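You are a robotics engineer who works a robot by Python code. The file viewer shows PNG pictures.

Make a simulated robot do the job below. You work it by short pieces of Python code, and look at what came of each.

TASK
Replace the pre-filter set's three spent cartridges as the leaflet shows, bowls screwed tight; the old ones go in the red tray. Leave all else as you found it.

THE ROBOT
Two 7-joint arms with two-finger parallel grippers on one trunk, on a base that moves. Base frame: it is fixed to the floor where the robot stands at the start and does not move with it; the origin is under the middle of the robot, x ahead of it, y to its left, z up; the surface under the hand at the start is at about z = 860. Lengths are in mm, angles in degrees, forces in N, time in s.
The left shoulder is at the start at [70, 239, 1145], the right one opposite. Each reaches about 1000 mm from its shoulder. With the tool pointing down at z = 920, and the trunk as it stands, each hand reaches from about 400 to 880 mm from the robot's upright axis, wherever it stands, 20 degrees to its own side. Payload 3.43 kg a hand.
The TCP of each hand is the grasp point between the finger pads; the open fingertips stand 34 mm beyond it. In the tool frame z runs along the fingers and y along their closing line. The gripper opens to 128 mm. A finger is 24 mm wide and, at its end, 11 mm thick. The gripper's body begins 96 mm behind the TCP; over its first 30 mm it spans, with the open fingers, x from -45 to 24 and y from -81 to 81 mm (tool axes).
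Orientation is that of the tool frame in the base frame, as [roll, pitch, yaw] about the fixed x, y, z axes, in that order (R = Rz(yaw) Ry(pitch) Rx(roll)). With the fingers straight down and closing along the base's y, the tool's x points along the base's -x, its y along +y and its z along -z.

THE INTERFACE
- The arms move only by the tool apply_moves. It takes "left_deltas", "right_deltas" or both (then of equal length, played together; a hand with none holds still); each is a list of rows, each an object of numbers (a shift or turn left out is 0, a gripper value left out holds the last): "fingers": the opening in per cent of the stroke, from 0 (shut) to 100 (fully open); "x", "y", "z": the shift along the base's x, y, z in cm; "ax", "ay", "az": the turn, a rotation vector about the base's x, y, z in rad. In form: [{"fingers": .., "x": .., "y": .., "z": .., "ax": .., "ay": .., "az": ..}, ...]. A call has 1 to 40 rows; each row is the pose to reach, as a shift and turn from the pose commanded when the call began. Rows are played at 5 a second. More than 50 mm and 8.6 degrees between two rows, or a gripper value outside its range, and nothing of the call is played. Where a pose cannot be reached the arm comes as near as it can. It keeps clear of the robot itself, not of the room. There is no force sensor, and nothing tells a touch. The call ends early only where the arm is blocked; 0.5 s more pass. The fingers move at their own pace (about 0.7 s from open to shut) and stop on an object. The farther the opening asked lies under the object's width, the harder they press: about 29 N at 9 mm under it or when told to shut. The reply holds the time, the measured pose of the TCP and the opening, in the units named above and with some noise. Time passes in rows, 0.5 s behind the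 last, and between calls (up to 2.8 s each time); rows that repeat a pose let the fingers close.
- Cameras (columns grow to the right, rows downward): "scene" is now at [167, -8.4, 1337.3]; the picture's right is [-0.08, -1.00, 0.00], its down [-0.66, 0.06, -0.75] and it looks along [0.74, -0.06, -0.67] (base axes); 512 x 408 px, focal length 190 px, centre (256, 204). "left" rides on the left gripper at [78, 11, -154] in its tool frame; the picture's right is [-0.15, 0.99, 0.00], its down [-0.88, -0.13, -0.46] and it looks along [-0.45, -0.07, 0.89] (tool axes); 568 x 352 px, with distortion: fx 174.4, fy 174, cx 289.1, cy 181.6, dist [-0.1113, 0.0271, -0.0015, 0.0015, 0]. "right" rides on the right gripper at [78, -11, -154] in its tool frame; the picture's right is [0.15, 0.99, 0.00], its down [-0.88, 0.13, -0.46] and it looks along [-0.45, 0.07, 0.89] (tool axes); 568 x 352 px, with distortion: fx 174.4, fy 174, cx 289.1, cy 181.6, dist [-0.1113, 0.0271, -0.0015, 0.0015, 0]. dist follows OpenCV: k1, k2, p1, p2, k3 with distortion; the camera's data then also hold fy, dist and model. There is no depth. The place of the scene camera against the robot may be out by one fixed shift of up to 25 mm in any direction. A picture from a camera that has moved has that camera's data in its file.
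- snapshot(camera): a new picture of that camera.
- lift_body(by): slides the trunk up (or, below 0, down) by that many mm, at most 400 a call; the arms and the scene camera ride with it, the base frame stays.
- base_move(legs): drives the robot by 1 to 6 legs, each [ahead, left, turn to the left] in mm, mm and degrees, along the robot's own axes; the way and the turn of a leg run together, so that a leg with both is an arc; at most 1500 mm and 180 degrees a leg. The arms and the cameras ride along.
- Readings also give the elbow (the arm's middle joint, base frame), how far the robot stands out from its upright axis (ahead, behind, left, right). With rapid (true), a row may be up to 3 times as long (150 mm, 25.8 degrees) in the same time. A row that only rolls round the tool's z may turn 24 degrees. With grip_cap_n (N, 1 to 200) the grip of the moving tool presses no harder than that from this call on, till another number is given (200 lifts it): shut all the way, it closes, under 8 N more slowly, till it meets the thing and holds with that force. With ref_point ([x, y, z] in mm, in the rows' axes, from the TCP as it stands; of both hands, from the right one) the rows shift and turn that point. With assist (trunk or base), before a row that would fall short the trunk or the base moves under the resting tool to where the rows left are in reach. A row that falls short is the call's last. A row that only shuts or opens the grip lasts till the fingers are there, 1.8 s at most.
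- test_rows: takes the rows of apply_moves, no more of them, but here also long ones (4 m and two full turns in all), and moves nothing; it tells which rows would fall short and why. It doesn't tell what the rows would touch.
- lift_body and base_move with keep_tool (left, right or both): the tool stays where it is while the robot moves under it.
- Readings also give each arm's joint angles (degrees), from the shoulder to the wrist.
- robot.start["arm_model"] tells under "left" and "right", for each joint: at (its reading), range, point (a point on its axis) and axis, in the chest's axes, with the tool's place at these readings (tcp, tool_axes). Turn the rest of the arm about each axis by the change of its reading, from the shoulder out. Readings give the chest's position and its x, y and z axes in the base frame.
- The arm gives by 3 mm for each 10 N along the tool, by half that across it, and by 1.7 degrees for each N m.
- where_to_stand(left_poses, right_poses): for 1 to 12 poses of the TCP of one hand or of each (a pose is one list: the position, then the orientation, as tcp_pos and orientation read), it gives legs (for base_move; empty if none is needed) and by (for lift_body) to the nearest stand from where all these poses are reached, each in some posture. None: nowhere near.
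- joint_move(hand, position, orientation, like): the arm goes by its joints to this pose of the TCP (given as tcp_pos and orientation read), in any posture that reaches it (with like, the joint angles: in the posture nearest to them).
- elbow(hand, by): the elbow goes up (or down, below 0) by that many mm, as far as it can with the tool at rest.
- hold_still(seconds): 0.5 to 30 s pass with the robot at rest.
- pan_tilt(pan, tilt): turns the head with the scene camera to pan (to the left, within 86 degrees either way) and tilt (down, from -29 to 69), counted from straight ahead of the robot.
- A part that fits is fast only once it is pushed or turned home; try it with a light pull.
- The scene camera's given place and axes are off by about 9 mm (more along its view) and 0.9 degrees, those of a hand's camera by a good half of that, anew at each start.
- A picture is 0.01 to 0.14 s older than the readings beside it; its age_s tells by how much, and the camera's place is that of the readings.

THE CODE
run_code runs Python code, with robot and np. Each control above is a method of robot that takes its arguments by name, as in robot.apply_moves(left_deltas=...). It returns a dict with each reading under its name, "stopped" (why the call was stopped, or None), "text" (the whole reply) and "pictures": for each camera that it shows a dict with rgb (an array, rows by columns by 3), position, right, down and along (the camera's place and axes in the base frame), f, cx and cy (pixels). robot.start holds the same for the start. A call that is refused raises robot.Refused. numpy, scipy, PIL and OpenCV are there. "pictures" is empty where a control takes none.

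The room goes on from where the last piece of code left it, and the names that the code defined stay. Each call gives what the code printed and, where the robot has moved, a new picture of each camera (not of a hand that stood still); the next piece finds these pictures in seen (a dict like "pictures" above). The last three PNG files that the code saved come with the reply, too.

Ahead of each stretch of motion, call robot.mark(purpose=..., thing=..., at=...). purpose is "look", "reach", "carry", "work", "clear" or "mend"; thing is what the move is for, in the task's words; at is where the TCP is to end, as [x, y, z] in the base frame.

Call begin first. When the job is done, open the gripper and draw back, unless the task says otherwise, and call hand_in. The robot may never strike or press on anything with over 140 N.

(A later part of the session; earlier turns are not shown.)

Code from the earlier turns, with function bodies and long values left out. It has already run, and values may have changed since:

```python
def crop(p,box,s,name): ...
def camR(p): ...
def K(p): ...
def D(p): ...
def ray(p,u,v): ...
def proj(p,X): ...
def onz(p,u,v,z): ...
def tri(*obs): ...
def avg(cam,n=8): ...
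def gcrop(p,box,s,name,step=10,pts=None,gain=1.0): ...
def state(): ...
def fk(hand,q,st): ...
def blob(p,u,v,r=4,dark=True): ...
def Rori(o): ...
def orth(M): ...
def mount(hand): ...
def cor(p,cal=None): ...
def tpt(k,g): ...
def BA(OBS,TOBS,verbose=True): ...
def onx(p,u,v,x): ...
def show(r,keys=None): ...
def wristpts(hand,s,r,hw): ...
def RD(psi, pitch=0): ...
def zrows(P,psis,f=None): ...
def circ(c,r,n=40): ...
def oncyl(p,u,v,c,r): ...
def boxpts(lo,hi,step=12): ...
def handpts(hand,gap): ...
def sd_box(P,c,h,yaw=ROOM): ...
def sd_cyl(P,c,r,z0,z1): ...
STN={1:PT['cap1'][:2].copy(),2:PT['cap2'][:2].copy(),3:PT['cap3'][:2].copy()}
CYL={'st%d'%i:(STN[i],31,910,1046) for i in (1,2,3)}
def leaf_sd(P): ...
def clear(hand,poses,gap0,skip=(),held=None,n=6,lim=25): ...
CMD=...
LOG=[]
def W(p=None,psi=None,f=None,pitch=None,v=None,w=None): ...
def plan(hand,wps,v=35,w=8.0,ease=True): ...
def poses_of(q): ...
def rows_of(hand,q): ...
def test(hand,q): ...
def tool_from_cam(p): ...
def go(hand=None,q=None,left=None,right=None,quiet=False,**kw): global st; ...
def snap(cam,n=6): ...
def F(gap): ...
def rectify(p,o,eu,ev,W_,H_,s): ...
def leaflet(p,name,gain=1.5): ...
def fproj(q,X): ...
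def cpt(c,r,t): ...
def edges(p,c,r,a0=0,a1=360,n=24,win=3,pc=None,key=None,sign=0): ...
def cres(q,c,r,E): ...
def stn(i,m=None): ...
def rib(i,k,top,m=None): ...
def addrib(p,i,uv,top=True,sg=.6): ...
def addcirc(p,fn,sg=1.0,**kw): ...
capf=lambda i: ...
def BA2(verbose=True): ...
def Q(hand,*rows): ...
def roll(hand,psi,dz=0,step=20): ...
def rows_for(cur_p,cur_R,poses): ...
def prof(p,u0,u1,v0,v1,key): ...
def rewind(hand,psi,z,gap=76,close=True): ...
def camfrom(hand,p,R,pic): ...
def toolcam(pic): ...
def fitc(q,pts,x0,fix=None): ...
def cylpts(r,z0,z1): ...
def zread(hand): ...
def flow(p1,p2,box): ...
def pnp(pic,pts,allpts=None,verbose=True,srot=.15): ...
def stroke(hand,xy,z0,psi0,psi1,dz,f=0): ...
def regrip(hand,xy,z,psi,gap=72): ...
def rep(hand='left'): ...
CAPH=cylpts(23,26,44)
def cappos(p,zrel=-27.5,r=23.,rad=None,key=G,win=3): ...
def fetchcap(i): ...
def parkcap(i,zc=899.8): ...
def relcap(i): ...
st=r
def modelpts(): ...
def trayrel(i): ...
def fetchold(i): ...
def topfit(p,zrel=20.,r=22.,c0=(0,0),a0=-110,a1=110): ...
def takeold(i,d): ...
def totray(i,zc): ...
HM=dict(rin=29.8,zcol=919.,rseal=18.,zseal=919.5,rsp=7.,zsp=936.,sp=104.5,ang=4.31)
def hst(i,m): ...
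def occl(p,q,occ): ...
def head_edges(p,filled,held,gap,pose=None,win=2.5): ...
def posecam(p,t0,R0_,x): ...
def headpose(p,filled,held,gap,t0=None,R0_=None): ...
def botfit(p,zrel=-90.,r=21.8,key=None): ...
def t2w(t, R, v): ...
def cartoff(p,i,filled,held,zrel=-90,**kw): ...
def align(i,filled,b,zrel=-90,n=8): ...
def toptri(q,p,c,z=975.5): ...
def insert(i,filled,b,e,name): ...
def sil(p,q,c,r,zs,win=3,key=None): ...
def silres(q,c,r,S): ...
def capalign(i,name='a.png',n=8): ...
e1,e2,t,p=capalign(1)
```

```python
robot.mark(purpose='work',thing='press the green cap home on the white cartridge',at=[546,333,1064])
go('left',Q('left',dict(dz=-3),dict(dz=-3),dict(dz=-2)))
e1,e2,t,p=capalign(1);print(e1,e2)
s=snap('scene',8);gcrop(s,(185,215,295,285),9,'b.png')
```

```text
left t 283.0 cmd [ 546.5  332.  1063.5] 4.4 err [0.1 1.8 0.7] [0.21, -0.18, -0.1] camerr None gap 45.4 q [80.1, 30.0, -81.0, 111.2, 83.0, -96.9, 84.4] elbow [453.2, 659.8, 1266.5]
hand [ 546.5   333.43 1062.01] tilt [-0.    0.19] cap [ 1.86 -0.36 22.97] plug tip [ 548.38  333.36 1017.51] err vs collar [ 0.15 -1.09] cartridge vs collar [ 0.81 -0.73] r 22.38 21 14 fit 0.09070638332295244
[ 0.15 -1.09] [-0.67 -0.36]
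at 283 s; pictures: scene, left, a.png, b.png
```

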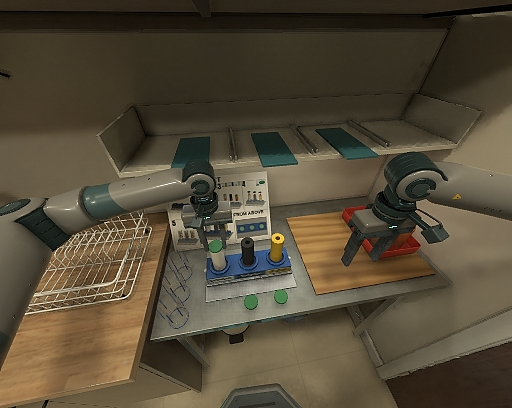

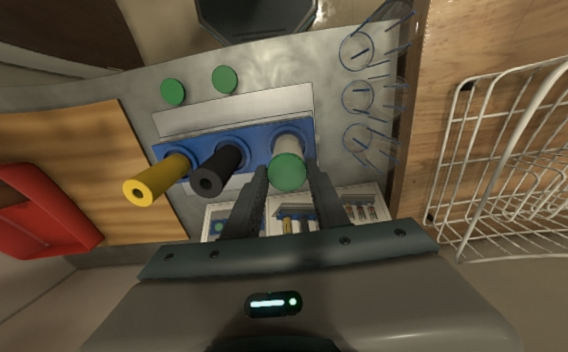

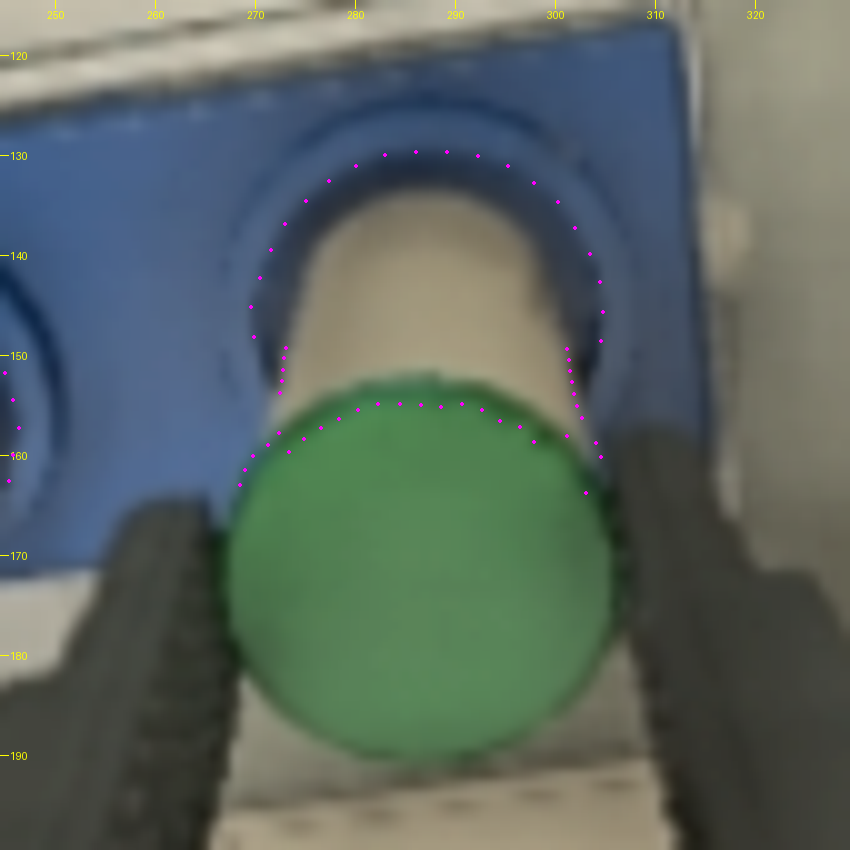

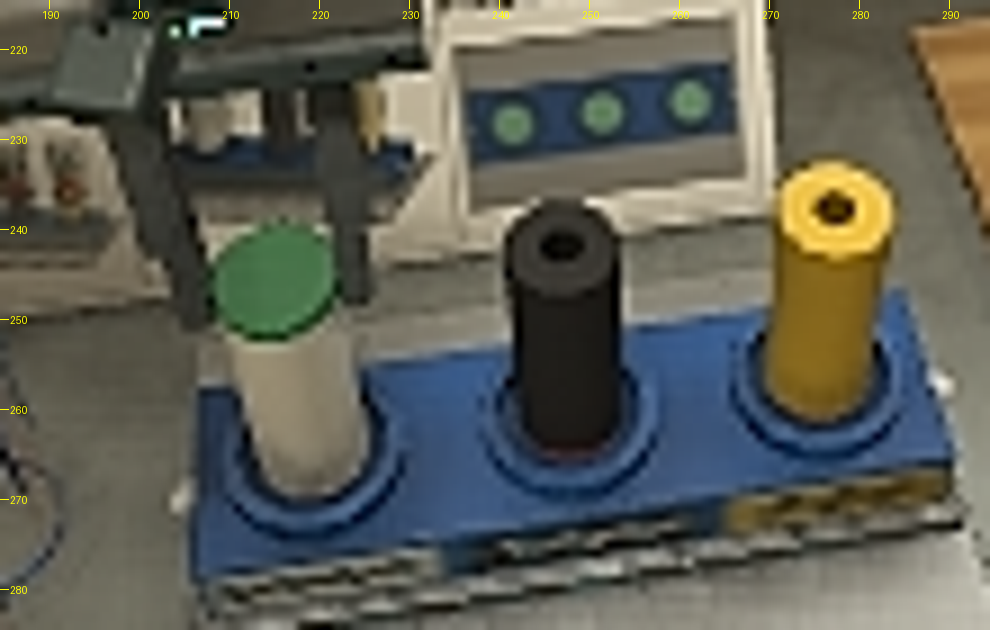

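```python
go('left',Q('left',dict(dz=-2.8)))
e1,e2,t,p=capalign(1);print(e1,e2)
```

```text
left t 283.4 cmd [ 546.5  332.  1060.7] 4.4 err [-0.3  1.8  3.5] [0.32, -0.28, -0.1] camerr None gap 45.4 q [80.0, 30.1, -81.0, 111.3, 82.9, -96.9, 84.4] elbow [453.2, 659.8, 1266.5]
hand [ 546.01  333.45 1061.92] tilt [0.17 0.18] cap [ 1.93 -0.37 22.95] plug tip [ 548.1   333.37 1017.43] err vs collar [-0.13 -1.08] cartridge vs collar [ 0.4  -0.67] r 22.28 21 14 fit 0.11624226383823108
[-0.13 -1.08] [-0.53 -0.41]
at 283 s; pictures: scene, a.png
```

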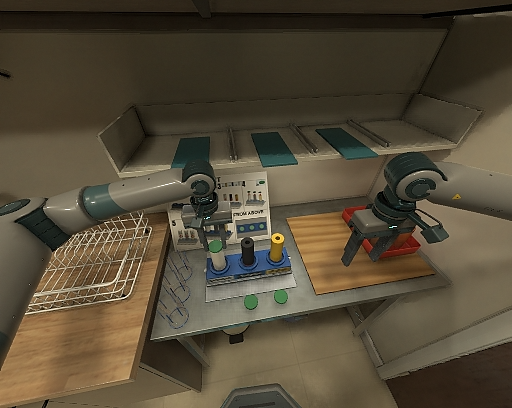

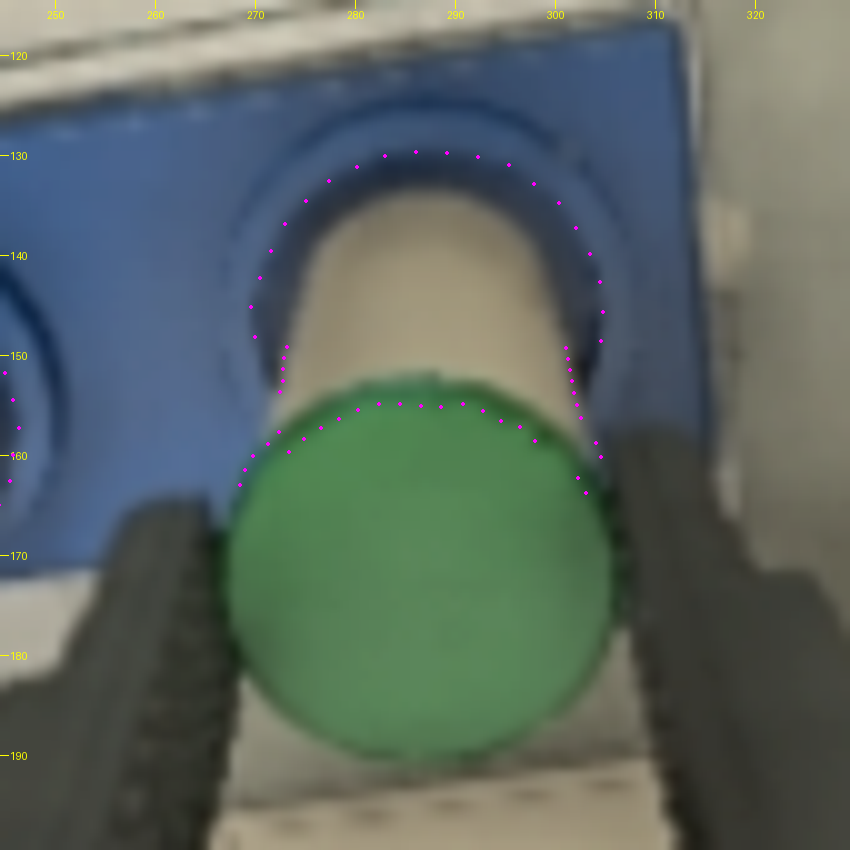

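```python
def release_and_go(wps,zup,name,at,nextname,v=38,gap=66):
    q0=Q('left',dict(z=zup),dict(f=F(45)),dict(f=F(52)),dict(f=F(gap)))
    sv=dict(CMD['left']);CMD['left'].update(p=q0[-1,:3].copy(),f=q0[-1,5])
    ql=plan('left',wps,v=v);CMD['left']=sv
    print(clear('left',poses_of(ql),gap),test('left',np.vstack([q0,ql])))
    return q0,ql
CYL['st1']=(STN[1],23,910,1038)
q0,ql=release_and_go([W([500,329,1070],v=28),W([455,280,1040]),W([430,231,965]),W([427.6,227.5,928]),W([427.6,227.5,900.5],v=16)],1064.3,'',0,'')
print(ql[:,:3])
```

```text
{('finger', 'st1'): (9.0, 0), ('finger', 'c2'): (7.1, 8), ('finger', 'table'): (9.5, 9)} every row is in reach
[[ 530.92  331.66 1068.2 ]
 [ 504.39  329.54 1069.99]
 [ 478.94  314.04 1062.68]
 [ 457.32  283.64 1043.09]
 [ 443.84  259.94 1019.16]
 [ 433.82  238.66  987.61]
 [ 428.88  229.33  952.46]
 [ 427.6   227.5   920.88]
 [ 427.6   227.5   903.52]
 [ 427.6   227.5   900.5 ]]
at 283 s; pictures: scene
```

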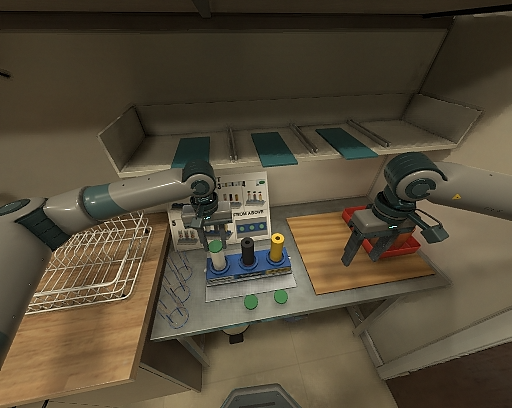

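```python
robot.mark(purpose='clear',thing='green cap on the white cartridge',at=[546,332,1064])
go('left',q0,quiet=True)
robot.mark(purpose='reach',thing='second green cap',at=[428,230,900])
go('left',ql)
p=snap('left',6);c=cappos(p);print(tool_from_cam(p)[0],c);T=toolcam(p)
gcrop(p,(240,135,340,215),9,'a.png',gain=1.3,pts=fproj(T,circ([c[0],c[1],-27.5],c[2],30)))
```

```text
left t 287.0 cmd [427.6 227.5 900.5] 4.4 err [-1.3  2.2 -0.5] [0.21, -0.08, 0.0] camerr None gap 66.4 q [65.6, 17.3, -94.4, 116.2, 63.7, -90.4, 104.1] elbow [453.0, 565.5, 1154.4]
[426.42 230.79 899.19] [ 3.05 -1.23 22.96]
at 287 s; pictures: scene, left, a.png
```

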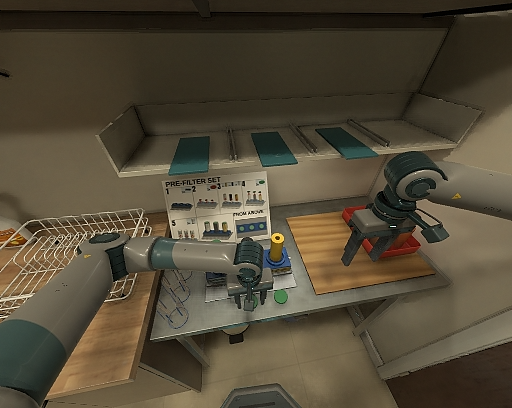

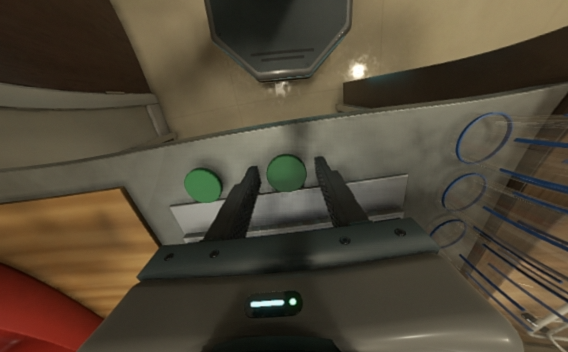

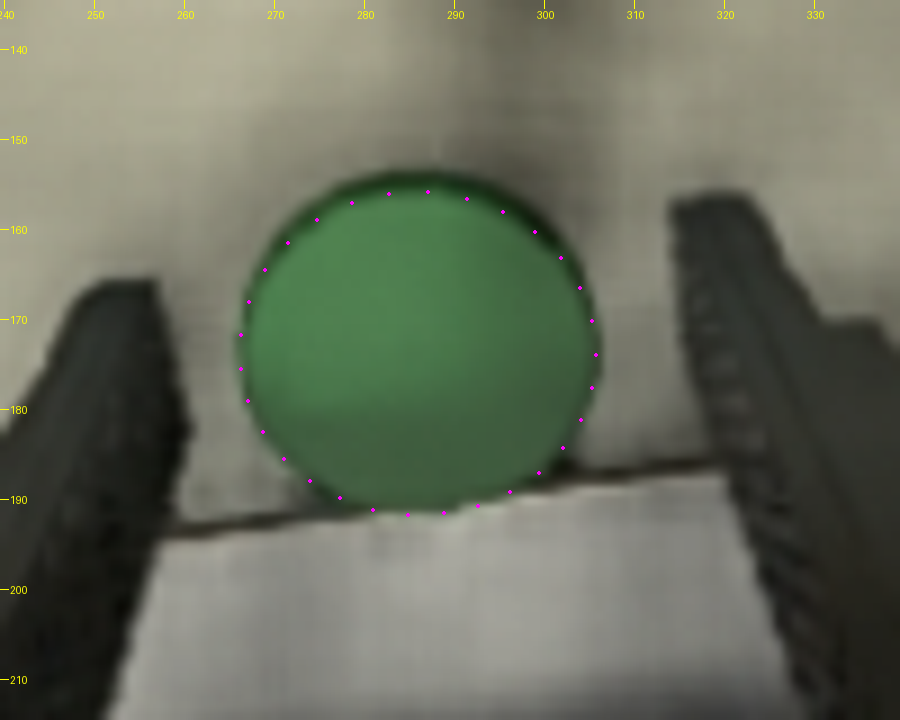

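```python
go('left',Q('left',dict(p=CMD['left']['p']+[1.0,-.6,.4],f=F(60)),dict(f=F(52)),dict(f=F(46)),dict(f=F(40)),dict()))
p=snap('left',8);c=cappos(p);print(tool_from_cam(p)[0],c)
assert abs(c[2]-23)<.5 and abs(c[1]+.4)<.6 and abs(c[0]-1.8)<2 and 44<st['left_finger_gap']<47
CYL.pop('c2');x0,y0=CMD['left']['p'][:2];tx=hst(2,HM)-[c[0]-.3,2.6]
ql=plan('left',[W([x0,y0,930],v=22),W([447,y0,1035]),W([497,tx[1],1093]),W([543,tx[1],1091],v=26),W([*tx,1083],v=10)],v=38)
print(clear('left',poses_of(ql),46,held=CAPH),test('left',ql))
robot.mark(purpose='carry',thing='green cap onto the black cartridge',at=[555,230,1064])
go('left',ql)
e1,e2,t,p=capalign(2);print(e1,e2)
```

```text
left t 288.1 cmd [428.6 226.9 900.9] 4.4 err [-1.   4.8 -0.4] [-0.11, 0.09, -0.1] camerr None gap 46.0 q [65.6, 17.5, -94.2, 116.0, 63.9, -90.0, 103.7] elbow [451.4, 569.4, 1150.9]
[427.33 230.61 900.58] [ 1.56 -0.36 23.24]
{('finger', 'table'): (19.7, 0), ('held', 'table'): (9.7, 0), ('held', 'st2'): (9.0, 10), ('finger', 'st2'): (19.0, 10)} every row is in reach
left t 290.8 cmd [ 554.93  227.66 1083.  ] 4.4 err [ 0.27  2.14 -1.3 ] [-0.1, -0.01, -0.1] camerr None gap 46.0 q [81.9, 16.3, -80.3, 102.1, 83.7, -98.7, 89.0] elbow [487.5, 559.8, 1271.0]
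hand [ 555.01  230.2  1079.  ] tilt [-0.24 -0.04] cap [ 1.95 -0.5  23.13] plug tip [ 556.8   229.81 1034.49] err vs collar [ 0.61 -0.45] cartridge vs collar [ 0.57 -0.22] r 21.7 22 5 fit 0.1123439824429575
[ 0.61 -0.45] [ 0.04 -0.23]
at 291 s; pictures: scene, left, a.png
```

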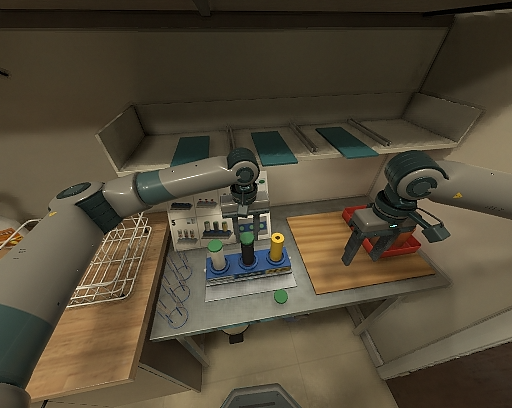

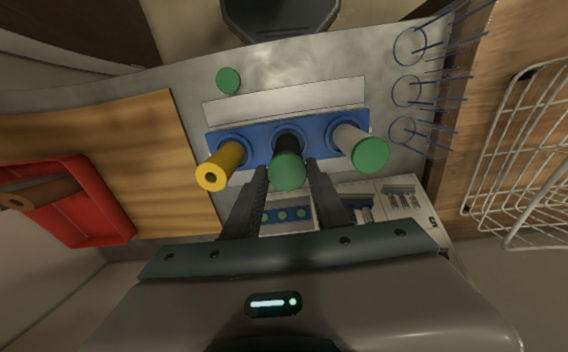

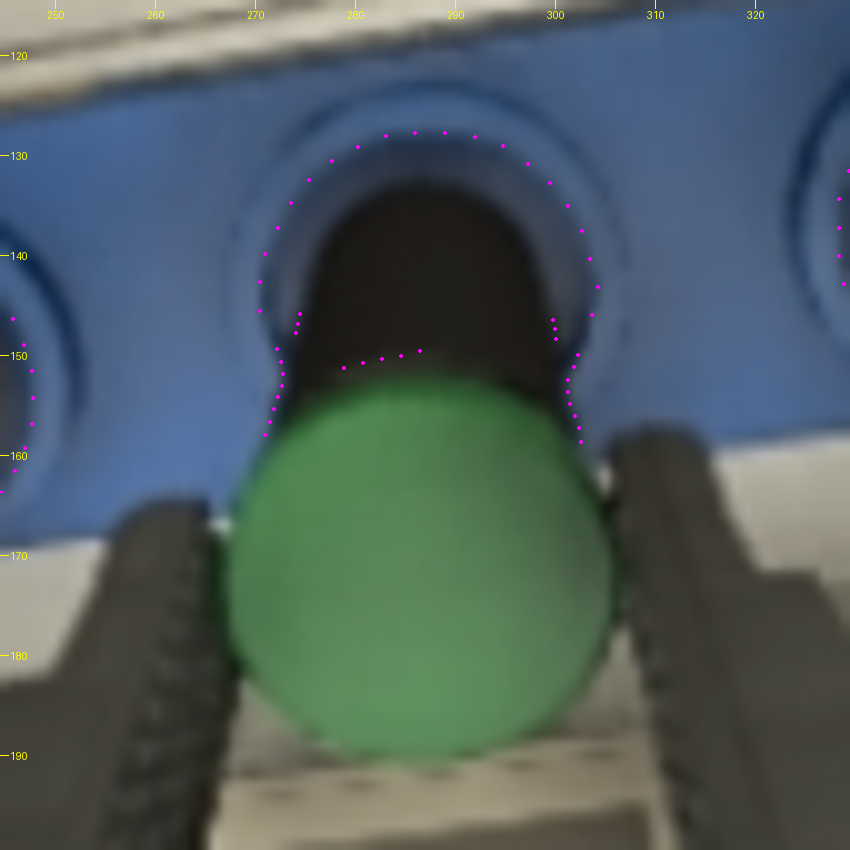

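```python
def seatcap(i,name,dxy):
    P=CMD['left']['p']
    go('left',Q('left',dict(p=P+[dxy[0],dxy[1],-2.5]),dict(z=1078),dict(z=1076),dict(z=1074),dict(z=1071.5)))
    e1,e2,t,p=capalign(i);print(e1,e2)
    if t[2]>1070.2: print('not in');return False
    robot.mark(purpose='work',thing='press the green cap home on the '+name+' cartridge',at=[*hst(i,HM).round().tolist(),1064])
    go('left',Q('left',dict(z=1068),dict(z=1064.5),dict(z=1062.5),dict(z=1061)))
    e1,e2,t,p=capalign(i);print(e1,e2);return True
seatcap(2,'black',(-.4,.7))
s=snap('scene',8);gcrop(s,(185,215,295,285),9,'b.png')
```

```text
left t 292.2 cmd [ 554.53  228.36 1071.5 ] 4.4 err [ 0.37  1.54 -1.4 ] [-0.21, 0.08, -0.1] camerr None gap 46.0 q [81.0, 16.3, -80.8, 102.1, 82.7, -98.1, 88.8] elbow [489.0, 557.1, 1263.3]
hand [ 554.54  230.46 1067.78] tilt [-0.17 -0.11] cap [ 2.2  -0.49 23.03] plug tip [ 556.63  230.05 1023.27] err vs collar [ 0.44 -0.21] cartridge vs collar [-0.45  0.1 ] r 21.72 22 14 fit 0.11108232695393869
[ 0.44 -0.21] [ 0.89 -0.31]
left t 293.4 cmd [ 554.53  228.36 1061.  ] 4.4 err [0.47 1.94 2.8 ] [-0.08, -0.21, -0.2] camerr None gap 46.0 q [80.4, 16.5, -81.1, 102.2, 81.9, -97.6, 88.7] elbow [487.5, 563.1, 1259.5]
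hand [ 554.74  231.13 1061.87] tilt [ 0.04 -0.18] cap [ 2.21 -0.46 22.99] plug tip [ 557.01  230.69 1017.37] err vs collar [0.82 0.43] cartridge vs collar [-1.95  0.32] r 21.23 20 14 fit 0.08816746672351068
[0.82 0.43] [2.78 0.11]
at 293 s; pictures: scene, left, a.png, b.png
```

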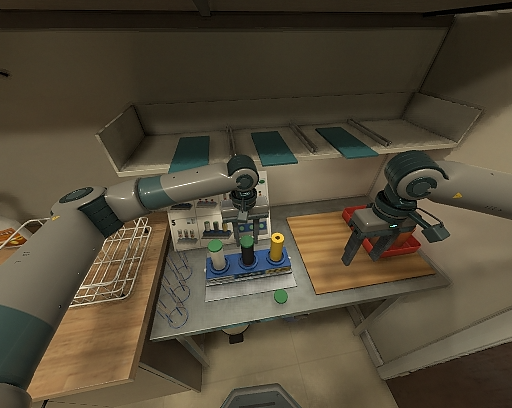

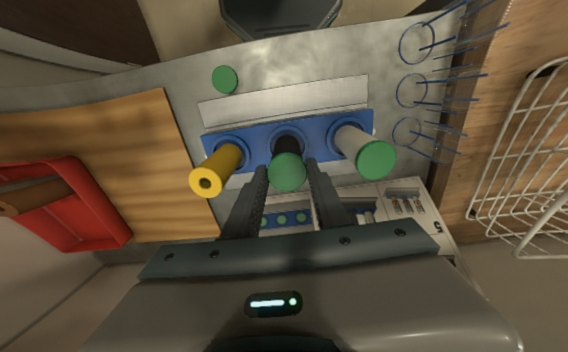

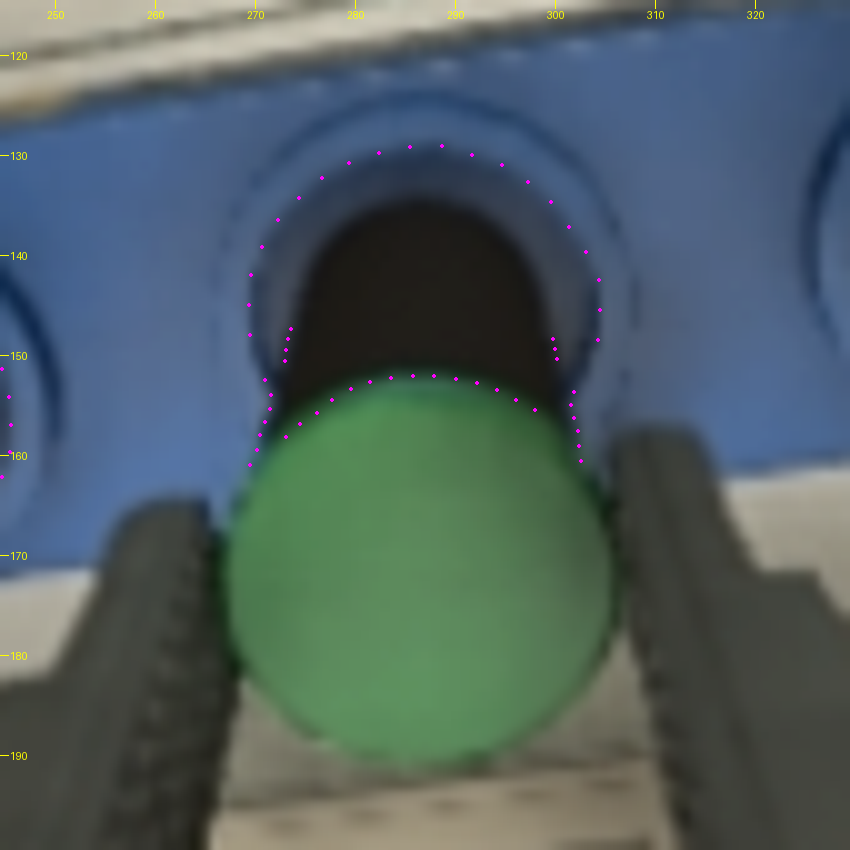

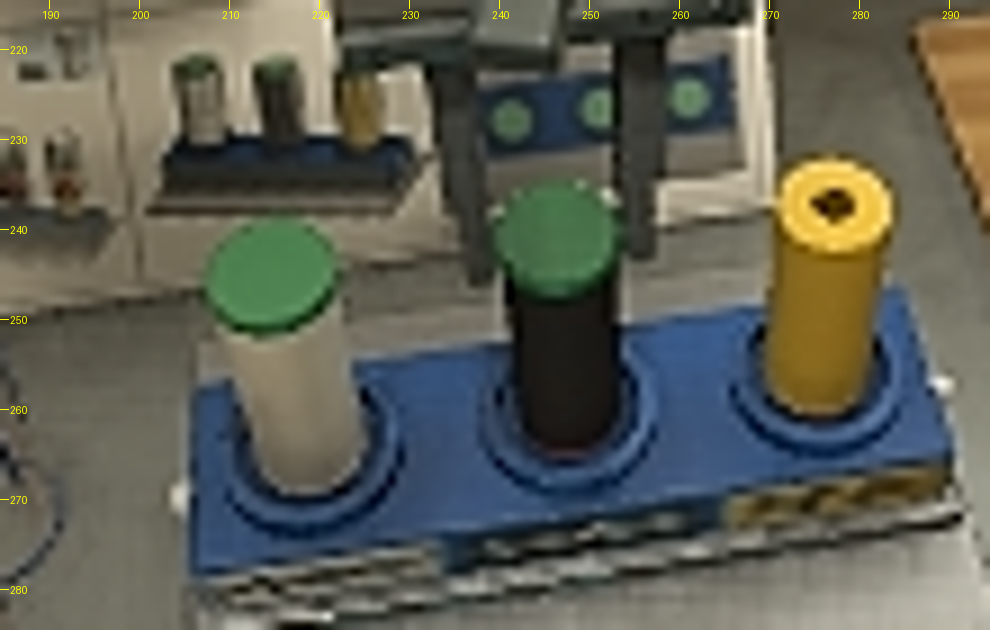

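```python
CYL['st2']=(STN[2],23,910,1038)
q0,ql=release_and_go([W([508,225,1070],v=28),W([463,176,1040]),W([440,127,965]),W([438,123.3,928]),W([438,123.3,901],v=16)],1064.3,'',0,'')
robot.mark(purpose='clear',thing='green cap on the black cartridge',at=[555,228,1064])
go('left',q0,quiet=True)
robot.mark(purpose='reach',thing='third green cap',at=[437,126,900])
go('left',ql)
p=snap('left',6);c=cappos(p);print(tool_from_cam(p)[0],c);T=toolcam(p)
gcrop(p,(240,135,340,215),9,'a.png',gain=1.3,pts=fproj(T,circ([c[0],c[1],-27.5],c[2],30)))
```

```text
{('finger', 'st2'): (9.5, 0), ('finger', 'c3'): (6.7, 9), ('finger', 'table'): (10.0, 9)} every row is in reach
left t 297.1 cmd [438.  123.3 901. ] 4.4 err [0.3 1.8 0.9] [0.1, 0.01, -0.1] camerr None gap 66.2 q [67.1, 3.2, -94.7, 102.4, 66.2, -89.3, 104.5] elbow [466.0, 461.7, 1157.1]
[438.35 124.44 901.4 ] [-0.66  0.87 22.9 ]
at 297 s; pictures: scene, left, a.png
```

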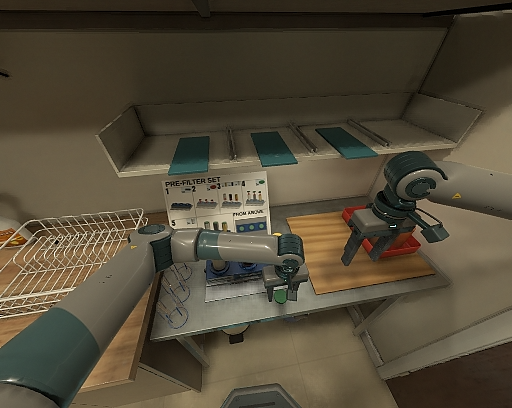

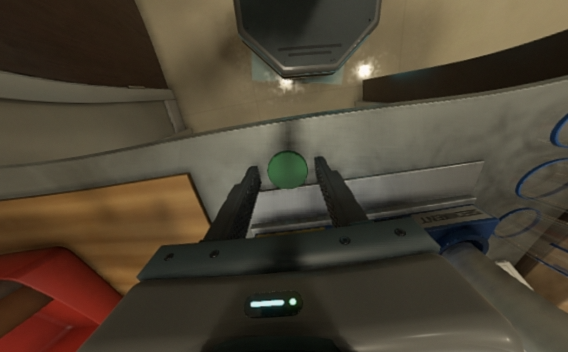

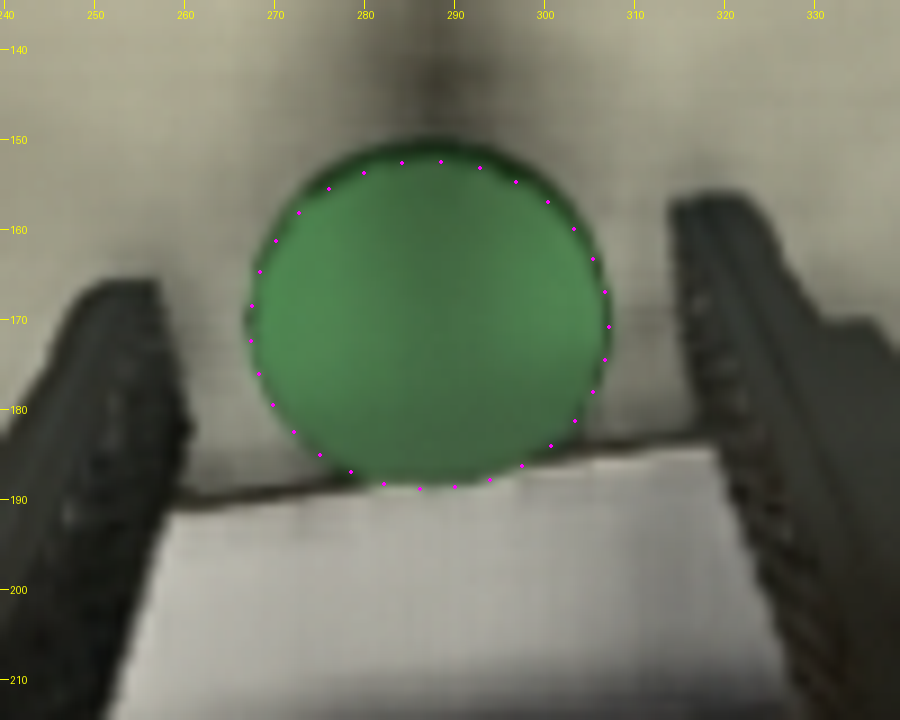

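```python
go('left',Q('left',dict(p=CMD['left']['p']+[-1.9,1.0,-.9],f=F(62)),dict(f=F(54)),dict(f=F(46)),dict(f=F(40)),dict()))
p=snap('left',8);c=cappos(p);print(tool_from_cam(p)[0],c)
assert abs(c[2]-23)<.5 and abs(c[1]+.4)<.6 and abs(c[0]-1.8)<2 and 44<st['left_finger_gap']<47
CYL.pop('c3');x0,y0=CMD['left']['p'][:2];tx=hst(3,HM)-[c[0]+.2,2.0]
ql=plan('left',[W([x0,y0,930],v=22),W([455,y0,1035]),W([505,tx[1],1093]),W([550,tx[1],1091],v=26),W([*tx,1083],v=10)],v=38)
print(clear('left',poses_of(ql),46,held=CAPH));tt=test('left',ql);print(tt);assert 'every' in tt
robot.mark(purpose='carry',thing='green cap onto the yellow cartridge',at=[562,126,1064])
go('left',ql)
e1,e2,t,p=capalign(3);print(e1,e2)
```

```text
left t 298.4 cmd [436.1 124.3 900.1] 4.4 err [0.4 2.7 0.5] [0.19, 0.11, -0.1] camerr None gap 45.5 q [66.9, 3.4, -94.8, 102.7, 66.0, -89.4, 104.7] elbow [462.9, 462.0, 1157.8]
[436.24 127.13 899.85] [ 1.26 -0.29 23.31]
{('finger', 'table'): (18.9, 0), ('held', 'table'): (8.9, 0), ('held', 'st3'): (9.0, 10), ('finger', 'st3'): (19.0, 10), ('wrist', 'teal2'): (17.3, 10)}
every row is in reach
left t 301.0 cmd [ 562.69  124.07 1083.  ] 4.4 err [0.81 1.43 0.3 ] [0.19, 0.11, -0.1] camerr None gap 45.5 q [82.2, 2.2, -80.6, 88.4, 81.7, -98.9, 89.2] elbow [495.4, 454.1, 1273.9]
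hand [ 563.3   126.1  1080.33] tilt [-0.24  0.2 ] cap [ 1.42 -0.42 23.24] plug tip [ 564.56  125.95 1035.82] err vs collar [ 0.41 -0.12] cartridge vs collar [0.28 0.28] r 21.86 21 13 fit 0.12617892493323246
[ 0.41 -0.12] [ 0.13 -0.4 ]
at 301 s; pictures: scene, left, a.png
```

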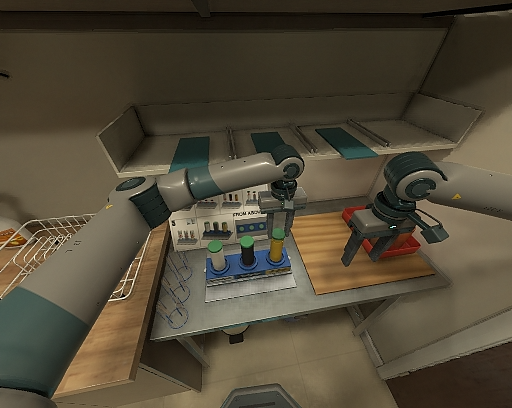

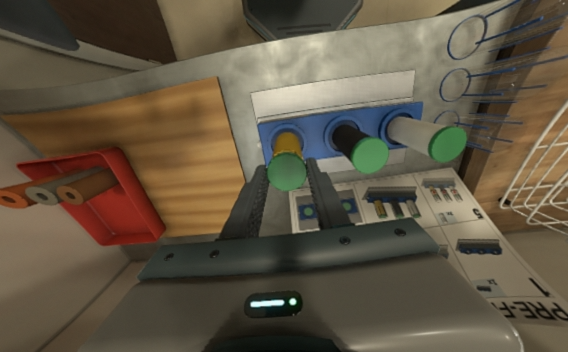

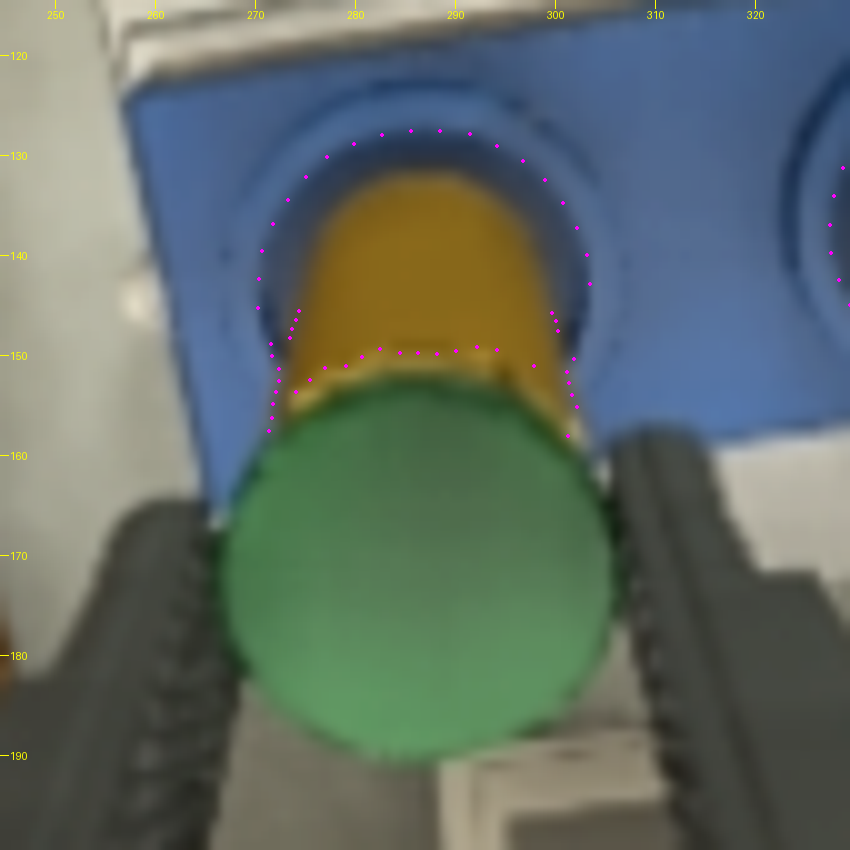

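```python
seatcap(3,'yellow',(-.3,.2))
s=snap('scene',8);gcrop(s,(185,215,295,285),9,'b.png')
```

```text
left t 302.4 cmd [ 562.39  124.27 1071.5 ] 4.4 err [ 0.81  1.53 -1.4 ] [0.09, 0.11, -0.0] camerr None gap 45.5 q [81.2, 2.3, -81.3, 88.5, 80.7, -98.1, 89.1] elbow [496.0, 458.6, 1268.1]
hand [ 562.64  126.78 1067.66] tilt [-0.25  0.1 ] cap [ 1.55 -0.38 23.14] plug tip [ 564.02  126.59 1023.16] err vs collar [-0.13  0.52] cartridge vs collar [ 2.19 -0.02] r 22.55 21 14 fit 0.06692566608056949
[-0.13  0.52] [-2.32  0.54]
left t 303.7 cmd [ 562.39  124.27 1061.  ] 4.4 err [-0.99  1.33  2.8 ] [-0.17, -0.41, -0.1] camerr None gap 45.5 q [80.5, 2.7, -81.5, 89.1, 79.7, -97.4, 89.2] elbow [492.4, 460.3, 1263.5]
hand [ 562.55  126.98 1061.67] tilt [ 0.22 -0.26] cap [ 1.46 -0.49 23.22] plug tip [ 564.21  126.4  1017.18] err vs collar [0.07 0.33] cartridge vs collar [0.47 0.14] r 22.17 20 14 fit 0.082094008937725
[0.07 0.33] [-0.41  0.19]
at 304 s; pictures: scene, left, a.png, b.png
```

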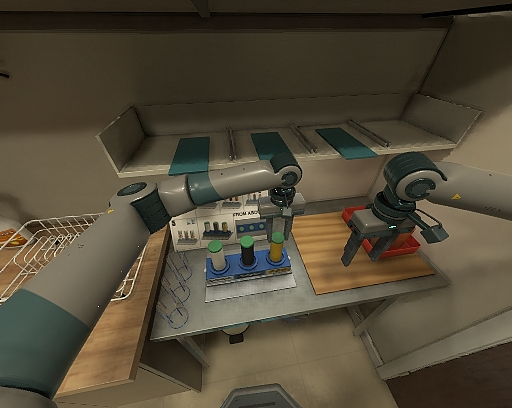

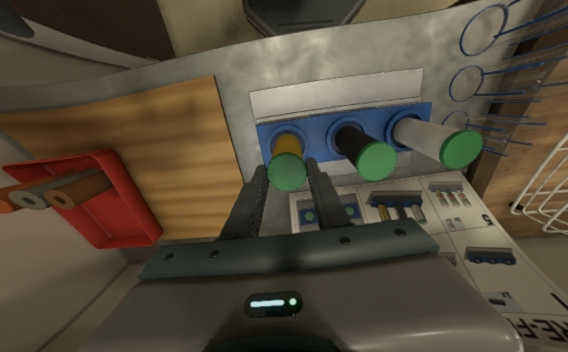

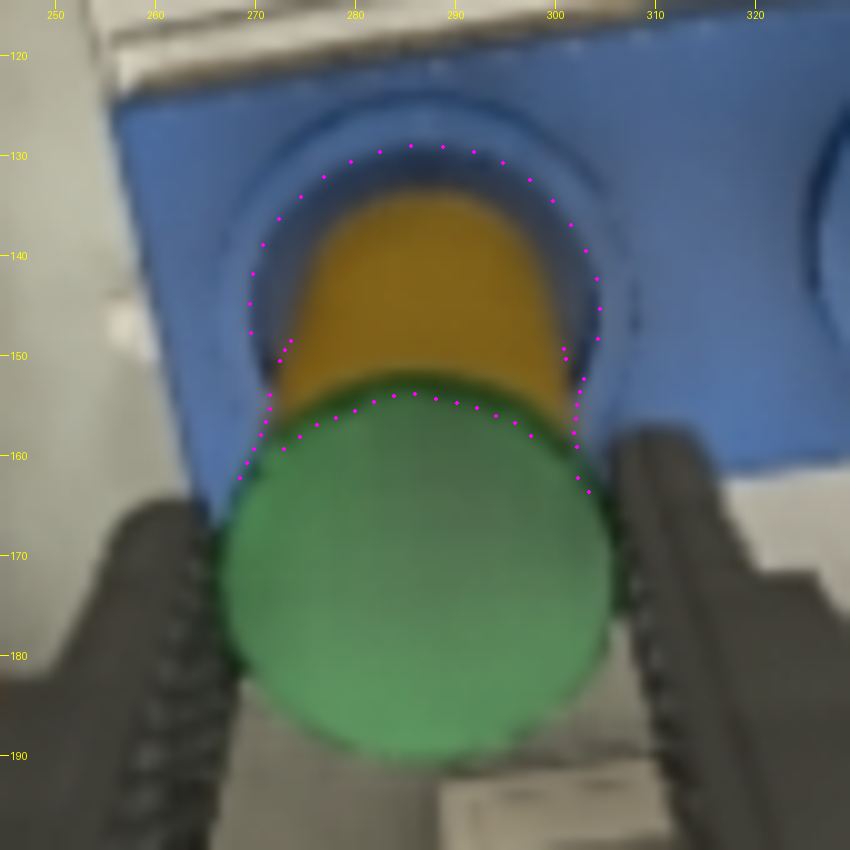

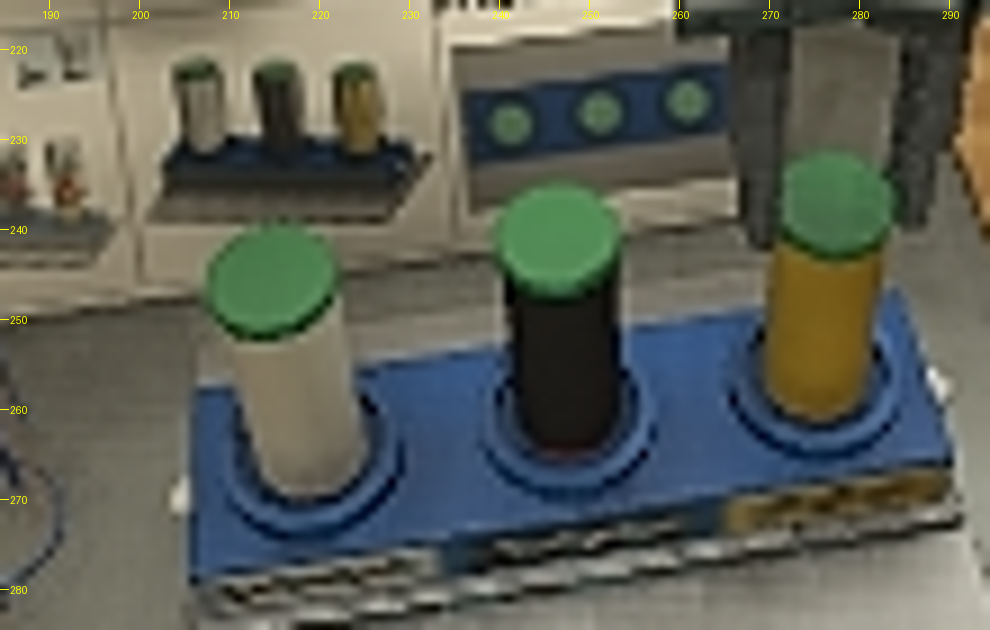

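```python
am=robot.start['arm_model']['left']
print(am if not isinstance(am,dict) else {k:v for k,v in am.items()})
CYL['st3']=(STN[3],23,910,1038)
q0,ql=release_and_go([W([512,126,1070],v=28),W([440,250,1075],f=F(80)),W([404,440,1068]),W([401.4,463.5,1030],v=30),W([401.4,463.5,960],v=30),W([401.4,463.5,923.3],v=18)],1064.3,'',0,'',v=42)
print(ql[:,:3])
for h,c_,r in LOG:
    if h=='left' and abs(c_['p'][2]-980)<12 and c_['p'][0]>530: print(c_['p'],round(c_['psi'],1),round(c_['f']),r['left_tcp_pos'],r['left_finger_gap'],r['left_joint angles'][-1])
```

```text
{'at': [112.48, 54.59, -76.86, 106.85, 113.38, -115.2, 59.09], 'range': [[-66.0, 170.0], [-23.0, 147.0], [-147.0, 147.0], [2.0, 144.0], [-164.0, 164.0], [-115.0, 115.0], [-172.0, 172.0]], 'point': [[65.6, 162.3, 0.7], [65.6, 238.5, 0.8], [134.3, 343.2, 29.6], [315.6, 569.2, 113.7], [388.2, 505.6, 171.7], [493.9, 327.9, 269.8], [494.3, 327.9, 214.8]], 'axis': [[0.0, -1.0, -0.0008], [-0.386, -0.0008, 0.9225], [-0.5345, -0.8149, -0.2243], [0.5467, -0.131, -0.827], [-0.4619, 0.7766, -0.4284], [-0.858, -0.5136, -0.006], [-0.0066, -0.0007, 1.0]], 'slides': [False, False, False, False, False, False, False], 'tcp': [495.5, 328.0, 33.8], 'tool_axes': [[-1.0, 0.0, -0.0066], [0.0, 1.0, 0.0007], [0.0066, 0.0007, -1.0]]}
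{('finger', 'st3'): (10.3, 0), ('finger', 'pk3'): (7.6, 12), ('body', 'pk3'): (15.3, 16)} every row is in reach
[[ 546.14  124.45 1066.3 ]
 [ 518.72  125.57 1069.38]
 [ 494.08  136.52 1071.52]
 [ 470.65  172.18 1073.38]
 [ 452.31  214.1  1074.59]
 [ 438.26  255.89 1074.99]
 [ 427.54  299.26 1074.65]
 [ 418.67  344.18 1073.75]
 [ 411.22  388.7  1072.15]
 [ 405.87  425.49 1069.74]
 [ 402.9   449.52 1061.84]
 [ 401.41  463.44 1031.63]
 [ 401.4   463.5  1001.03]
 [ 401.4   463.5   970.06]
 [ 401.4   463.5   947.29]
 [ 401.4   463.5   929.5 ]
 [ 401.4   463.5   923.3 ]]
[547.07 334.72 980.6 ] -205.6 66 [547.2, 334.6, 981.3] 84.1 -130.3
[548.33 334.49 980.6 ] -205.6 0 [547.8, 335.4, 980.5] 57.8 -130.6
[548.33 334.49 980.6 ] -181.0 0 [547.7, 335.0, 980.7] 57.8 -106.7
[548.33 334.49 981.8 ] -85.0 0 [548.0, 332.3, 981.2] 57.8 -11.4
[548.33 334.49 983.6 ] 34.4 0 [548.7, 335.4, 982.6] 57.8 107.4
[548.33 334.49 987.6 ] 34.4 0 [548.7, 335.4, 982.6] 57.8 107.6
[548.33 334.49 986.1 ] 94.4 0 [547.5, 335.4, 983.5] 57.8 166.2
[548.33 334.49 983.6 ] 94.4 59 [548.5, 335.1, 981.7] 75.6 166.2
[548.33 334.49 980.6 ] -205.6 0 [547.9, 334.8, 979.7] 57.5 -130.8
[548.33 334.49 985.1 ] -135.0 0 [549.0, 336.2, 980.0] 57.5 -60.8
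[548.33 334.49 985.7 ] -75.0 0 [548.6, 336.2, 980.5] 57.5 -1.1
[548.33 334.49 986.3 ] -15.0 0 [548.8, 335.8, 981.3] 57.5 58.4
[548.33 334.49 986.3 ] 44.4 0 [548.9, 335.4, 981.8] 57.5 117.6
[548.33 334.49 986.7 ] 94.4 0 [549.2, 334.3, 982.3] 57.5 166.5
[548.33 334.49 983.6 ] -205.6 0 [549.5, 334.5, 982.5] 57.5 -130.8
[548.33 334.49 986.8 ] -145.6 0 [547.8, 335.6, 982.5] 57.5 -71.2
[548.33 334.49 987.4 ] -85.6 0 [547.4, 335.7, 983.0] 57.5 -11.4
[548.33 334.49 987.7 ] -55.6 0 [547.8, 335.5, 984.0] 57.5 18.4
[548.33 334.49 988.2 ] -5.6 0 [547.6, 335.3, 984.5] 57.5 68.6
[548.33 334.49 988.5 ] 44.4 0 [547.5, 334.6, 984.0] 57.5 117.7
[548.33 334.49 988.9 ] 94.4 0 [547.8, 334.5, 984.4] 57.5 166.4
[548.33 334.49 985.6 ] -205.6 0 [549.6, 334.5, 986.2] 57.5 -130.8
[548.33 334.49 988.8 ] -145.6 0 [549.5, 334.9, 986.7] 57.5 -70.7
[548.33 334.49 989.3 ] -85.6 0 [549.1, 334.9, 986.6] 57.5 -11.6
[548.33 334.49 989.6 ] -45.6 0 [548.9, 334.7, 986.9] 57.5 28.6
[548.33 334.49 989.9 ] -5.6 0 [548.5, 334.7, 989.9] 57.5 68.1
[556.69 229.66 985.5 ] -205.6 61 [556.6, 229.0, 986.4] 78.5 -124.6
[554.79 230.66 985.5 ] -205.6 0 [557.9, 229.8, 983.5] 57.6 -124.2
[555.49 230.46 987.8 ] 70.0 0 [555.4, 228.2, 988.0] 57.6 146.4
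[556.19 230.26 985.5 ] -230.0 0 [556.1, 229.0, 983.4] 57.6 -148.8
[556.19 230.26 988.  ] 70.0 0 [555.2, 229.1, 987.1] 57.6 146.5
[556.19 230.26 985.5 ] -230.0 0 [554.9, 230.3, 984.8] 57.6 -148.4
[556.19 230.26 988.  ] 70.0 0 [555.8, 229.0, 988.1] 57.6 146.5
[556.19 230.26 986.  ] -230.0 0 [556.1, 230.3, 985.4] 57.6 -148.7
[556.19 230.26 991.5 ] 4.4 0 [556.7, 230.0, 990.8] 57.6 83.3
[563.05 126.03 985.5 ] -205.6 61 [562.5, 127.1, 982.5] 78.1 -121.8
[564.05 126.43 985.5 ] -205.6 0 [563.0, 126.3, 983.6] 57.9 -121.9
[564.05 126.43 987.5 ] 70.0 0 [565.1, 127.0, 985.9] 57.9 146.5
[564.05 126.43 985.5 ] -230.0 0 [563.1, 125.8, 983.4] 57.9 -146.3
[564.05 126.43 988.  ] 70.0 0 [562.7, 125.6, 986.4] 57.9 148.3
[564.05 126.43 985.5 ] -230.0 0 [562.9, 125.1, 983.6] 57.9 -145.9
[564.05 126.43 988.  ] 70.0 0 [564.3, 125.6, 987.6] 57.9 148.6
[564.05 126.43 986.5 ] -230.0 0 [564.1, 125.5, 987.8] 57.9 -146.4
at 304 s; pictures: scene
```

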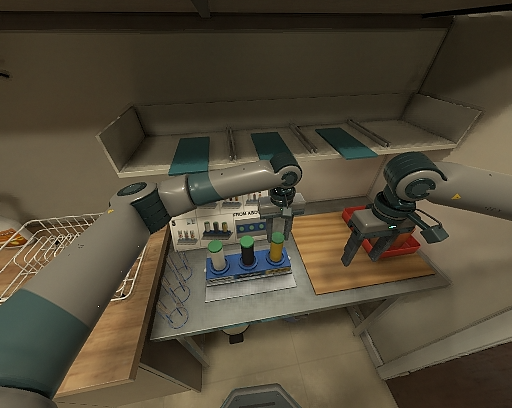

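```python
robot.mark(purpose='clear',thing='green cap on the yellow cartridge',at=[562,125,1064])
go('left',q0,quiet=True)
robot.mark(purpose='reach',thing='bowl for the right station',at=[401,465,923])
go('left',ql)
p=snap('left',8);print(tool_from_cam(p)[0]);T=toolcam(p)
gcrop(p,(225,110,350,235),7,'a.png',gain=1.3,pts=np.vstack([fproj(T,circ([0,0,-66],29,30)),fproj(T,circ([0,0,70],29,30))]))
s=snap('scene',8);gcrop(s,(185,215,295,285),9,'b.png')
```

```text
left t 308.8 cmd [401.4 463.5 923.3] 4.4 err [-1.2  5.7 -0.8] [0.11, -0.19, -0.2] camerr None gap 80.3 q [63.3, 53.4, -90.9, 134.1, 62.6, -85.3, 86.2] elbow [320.6, 795.2, 1201.2]
[400.55 467.78 920.22]
at 309 s; pictures: scene, left, a.png, b.png
```

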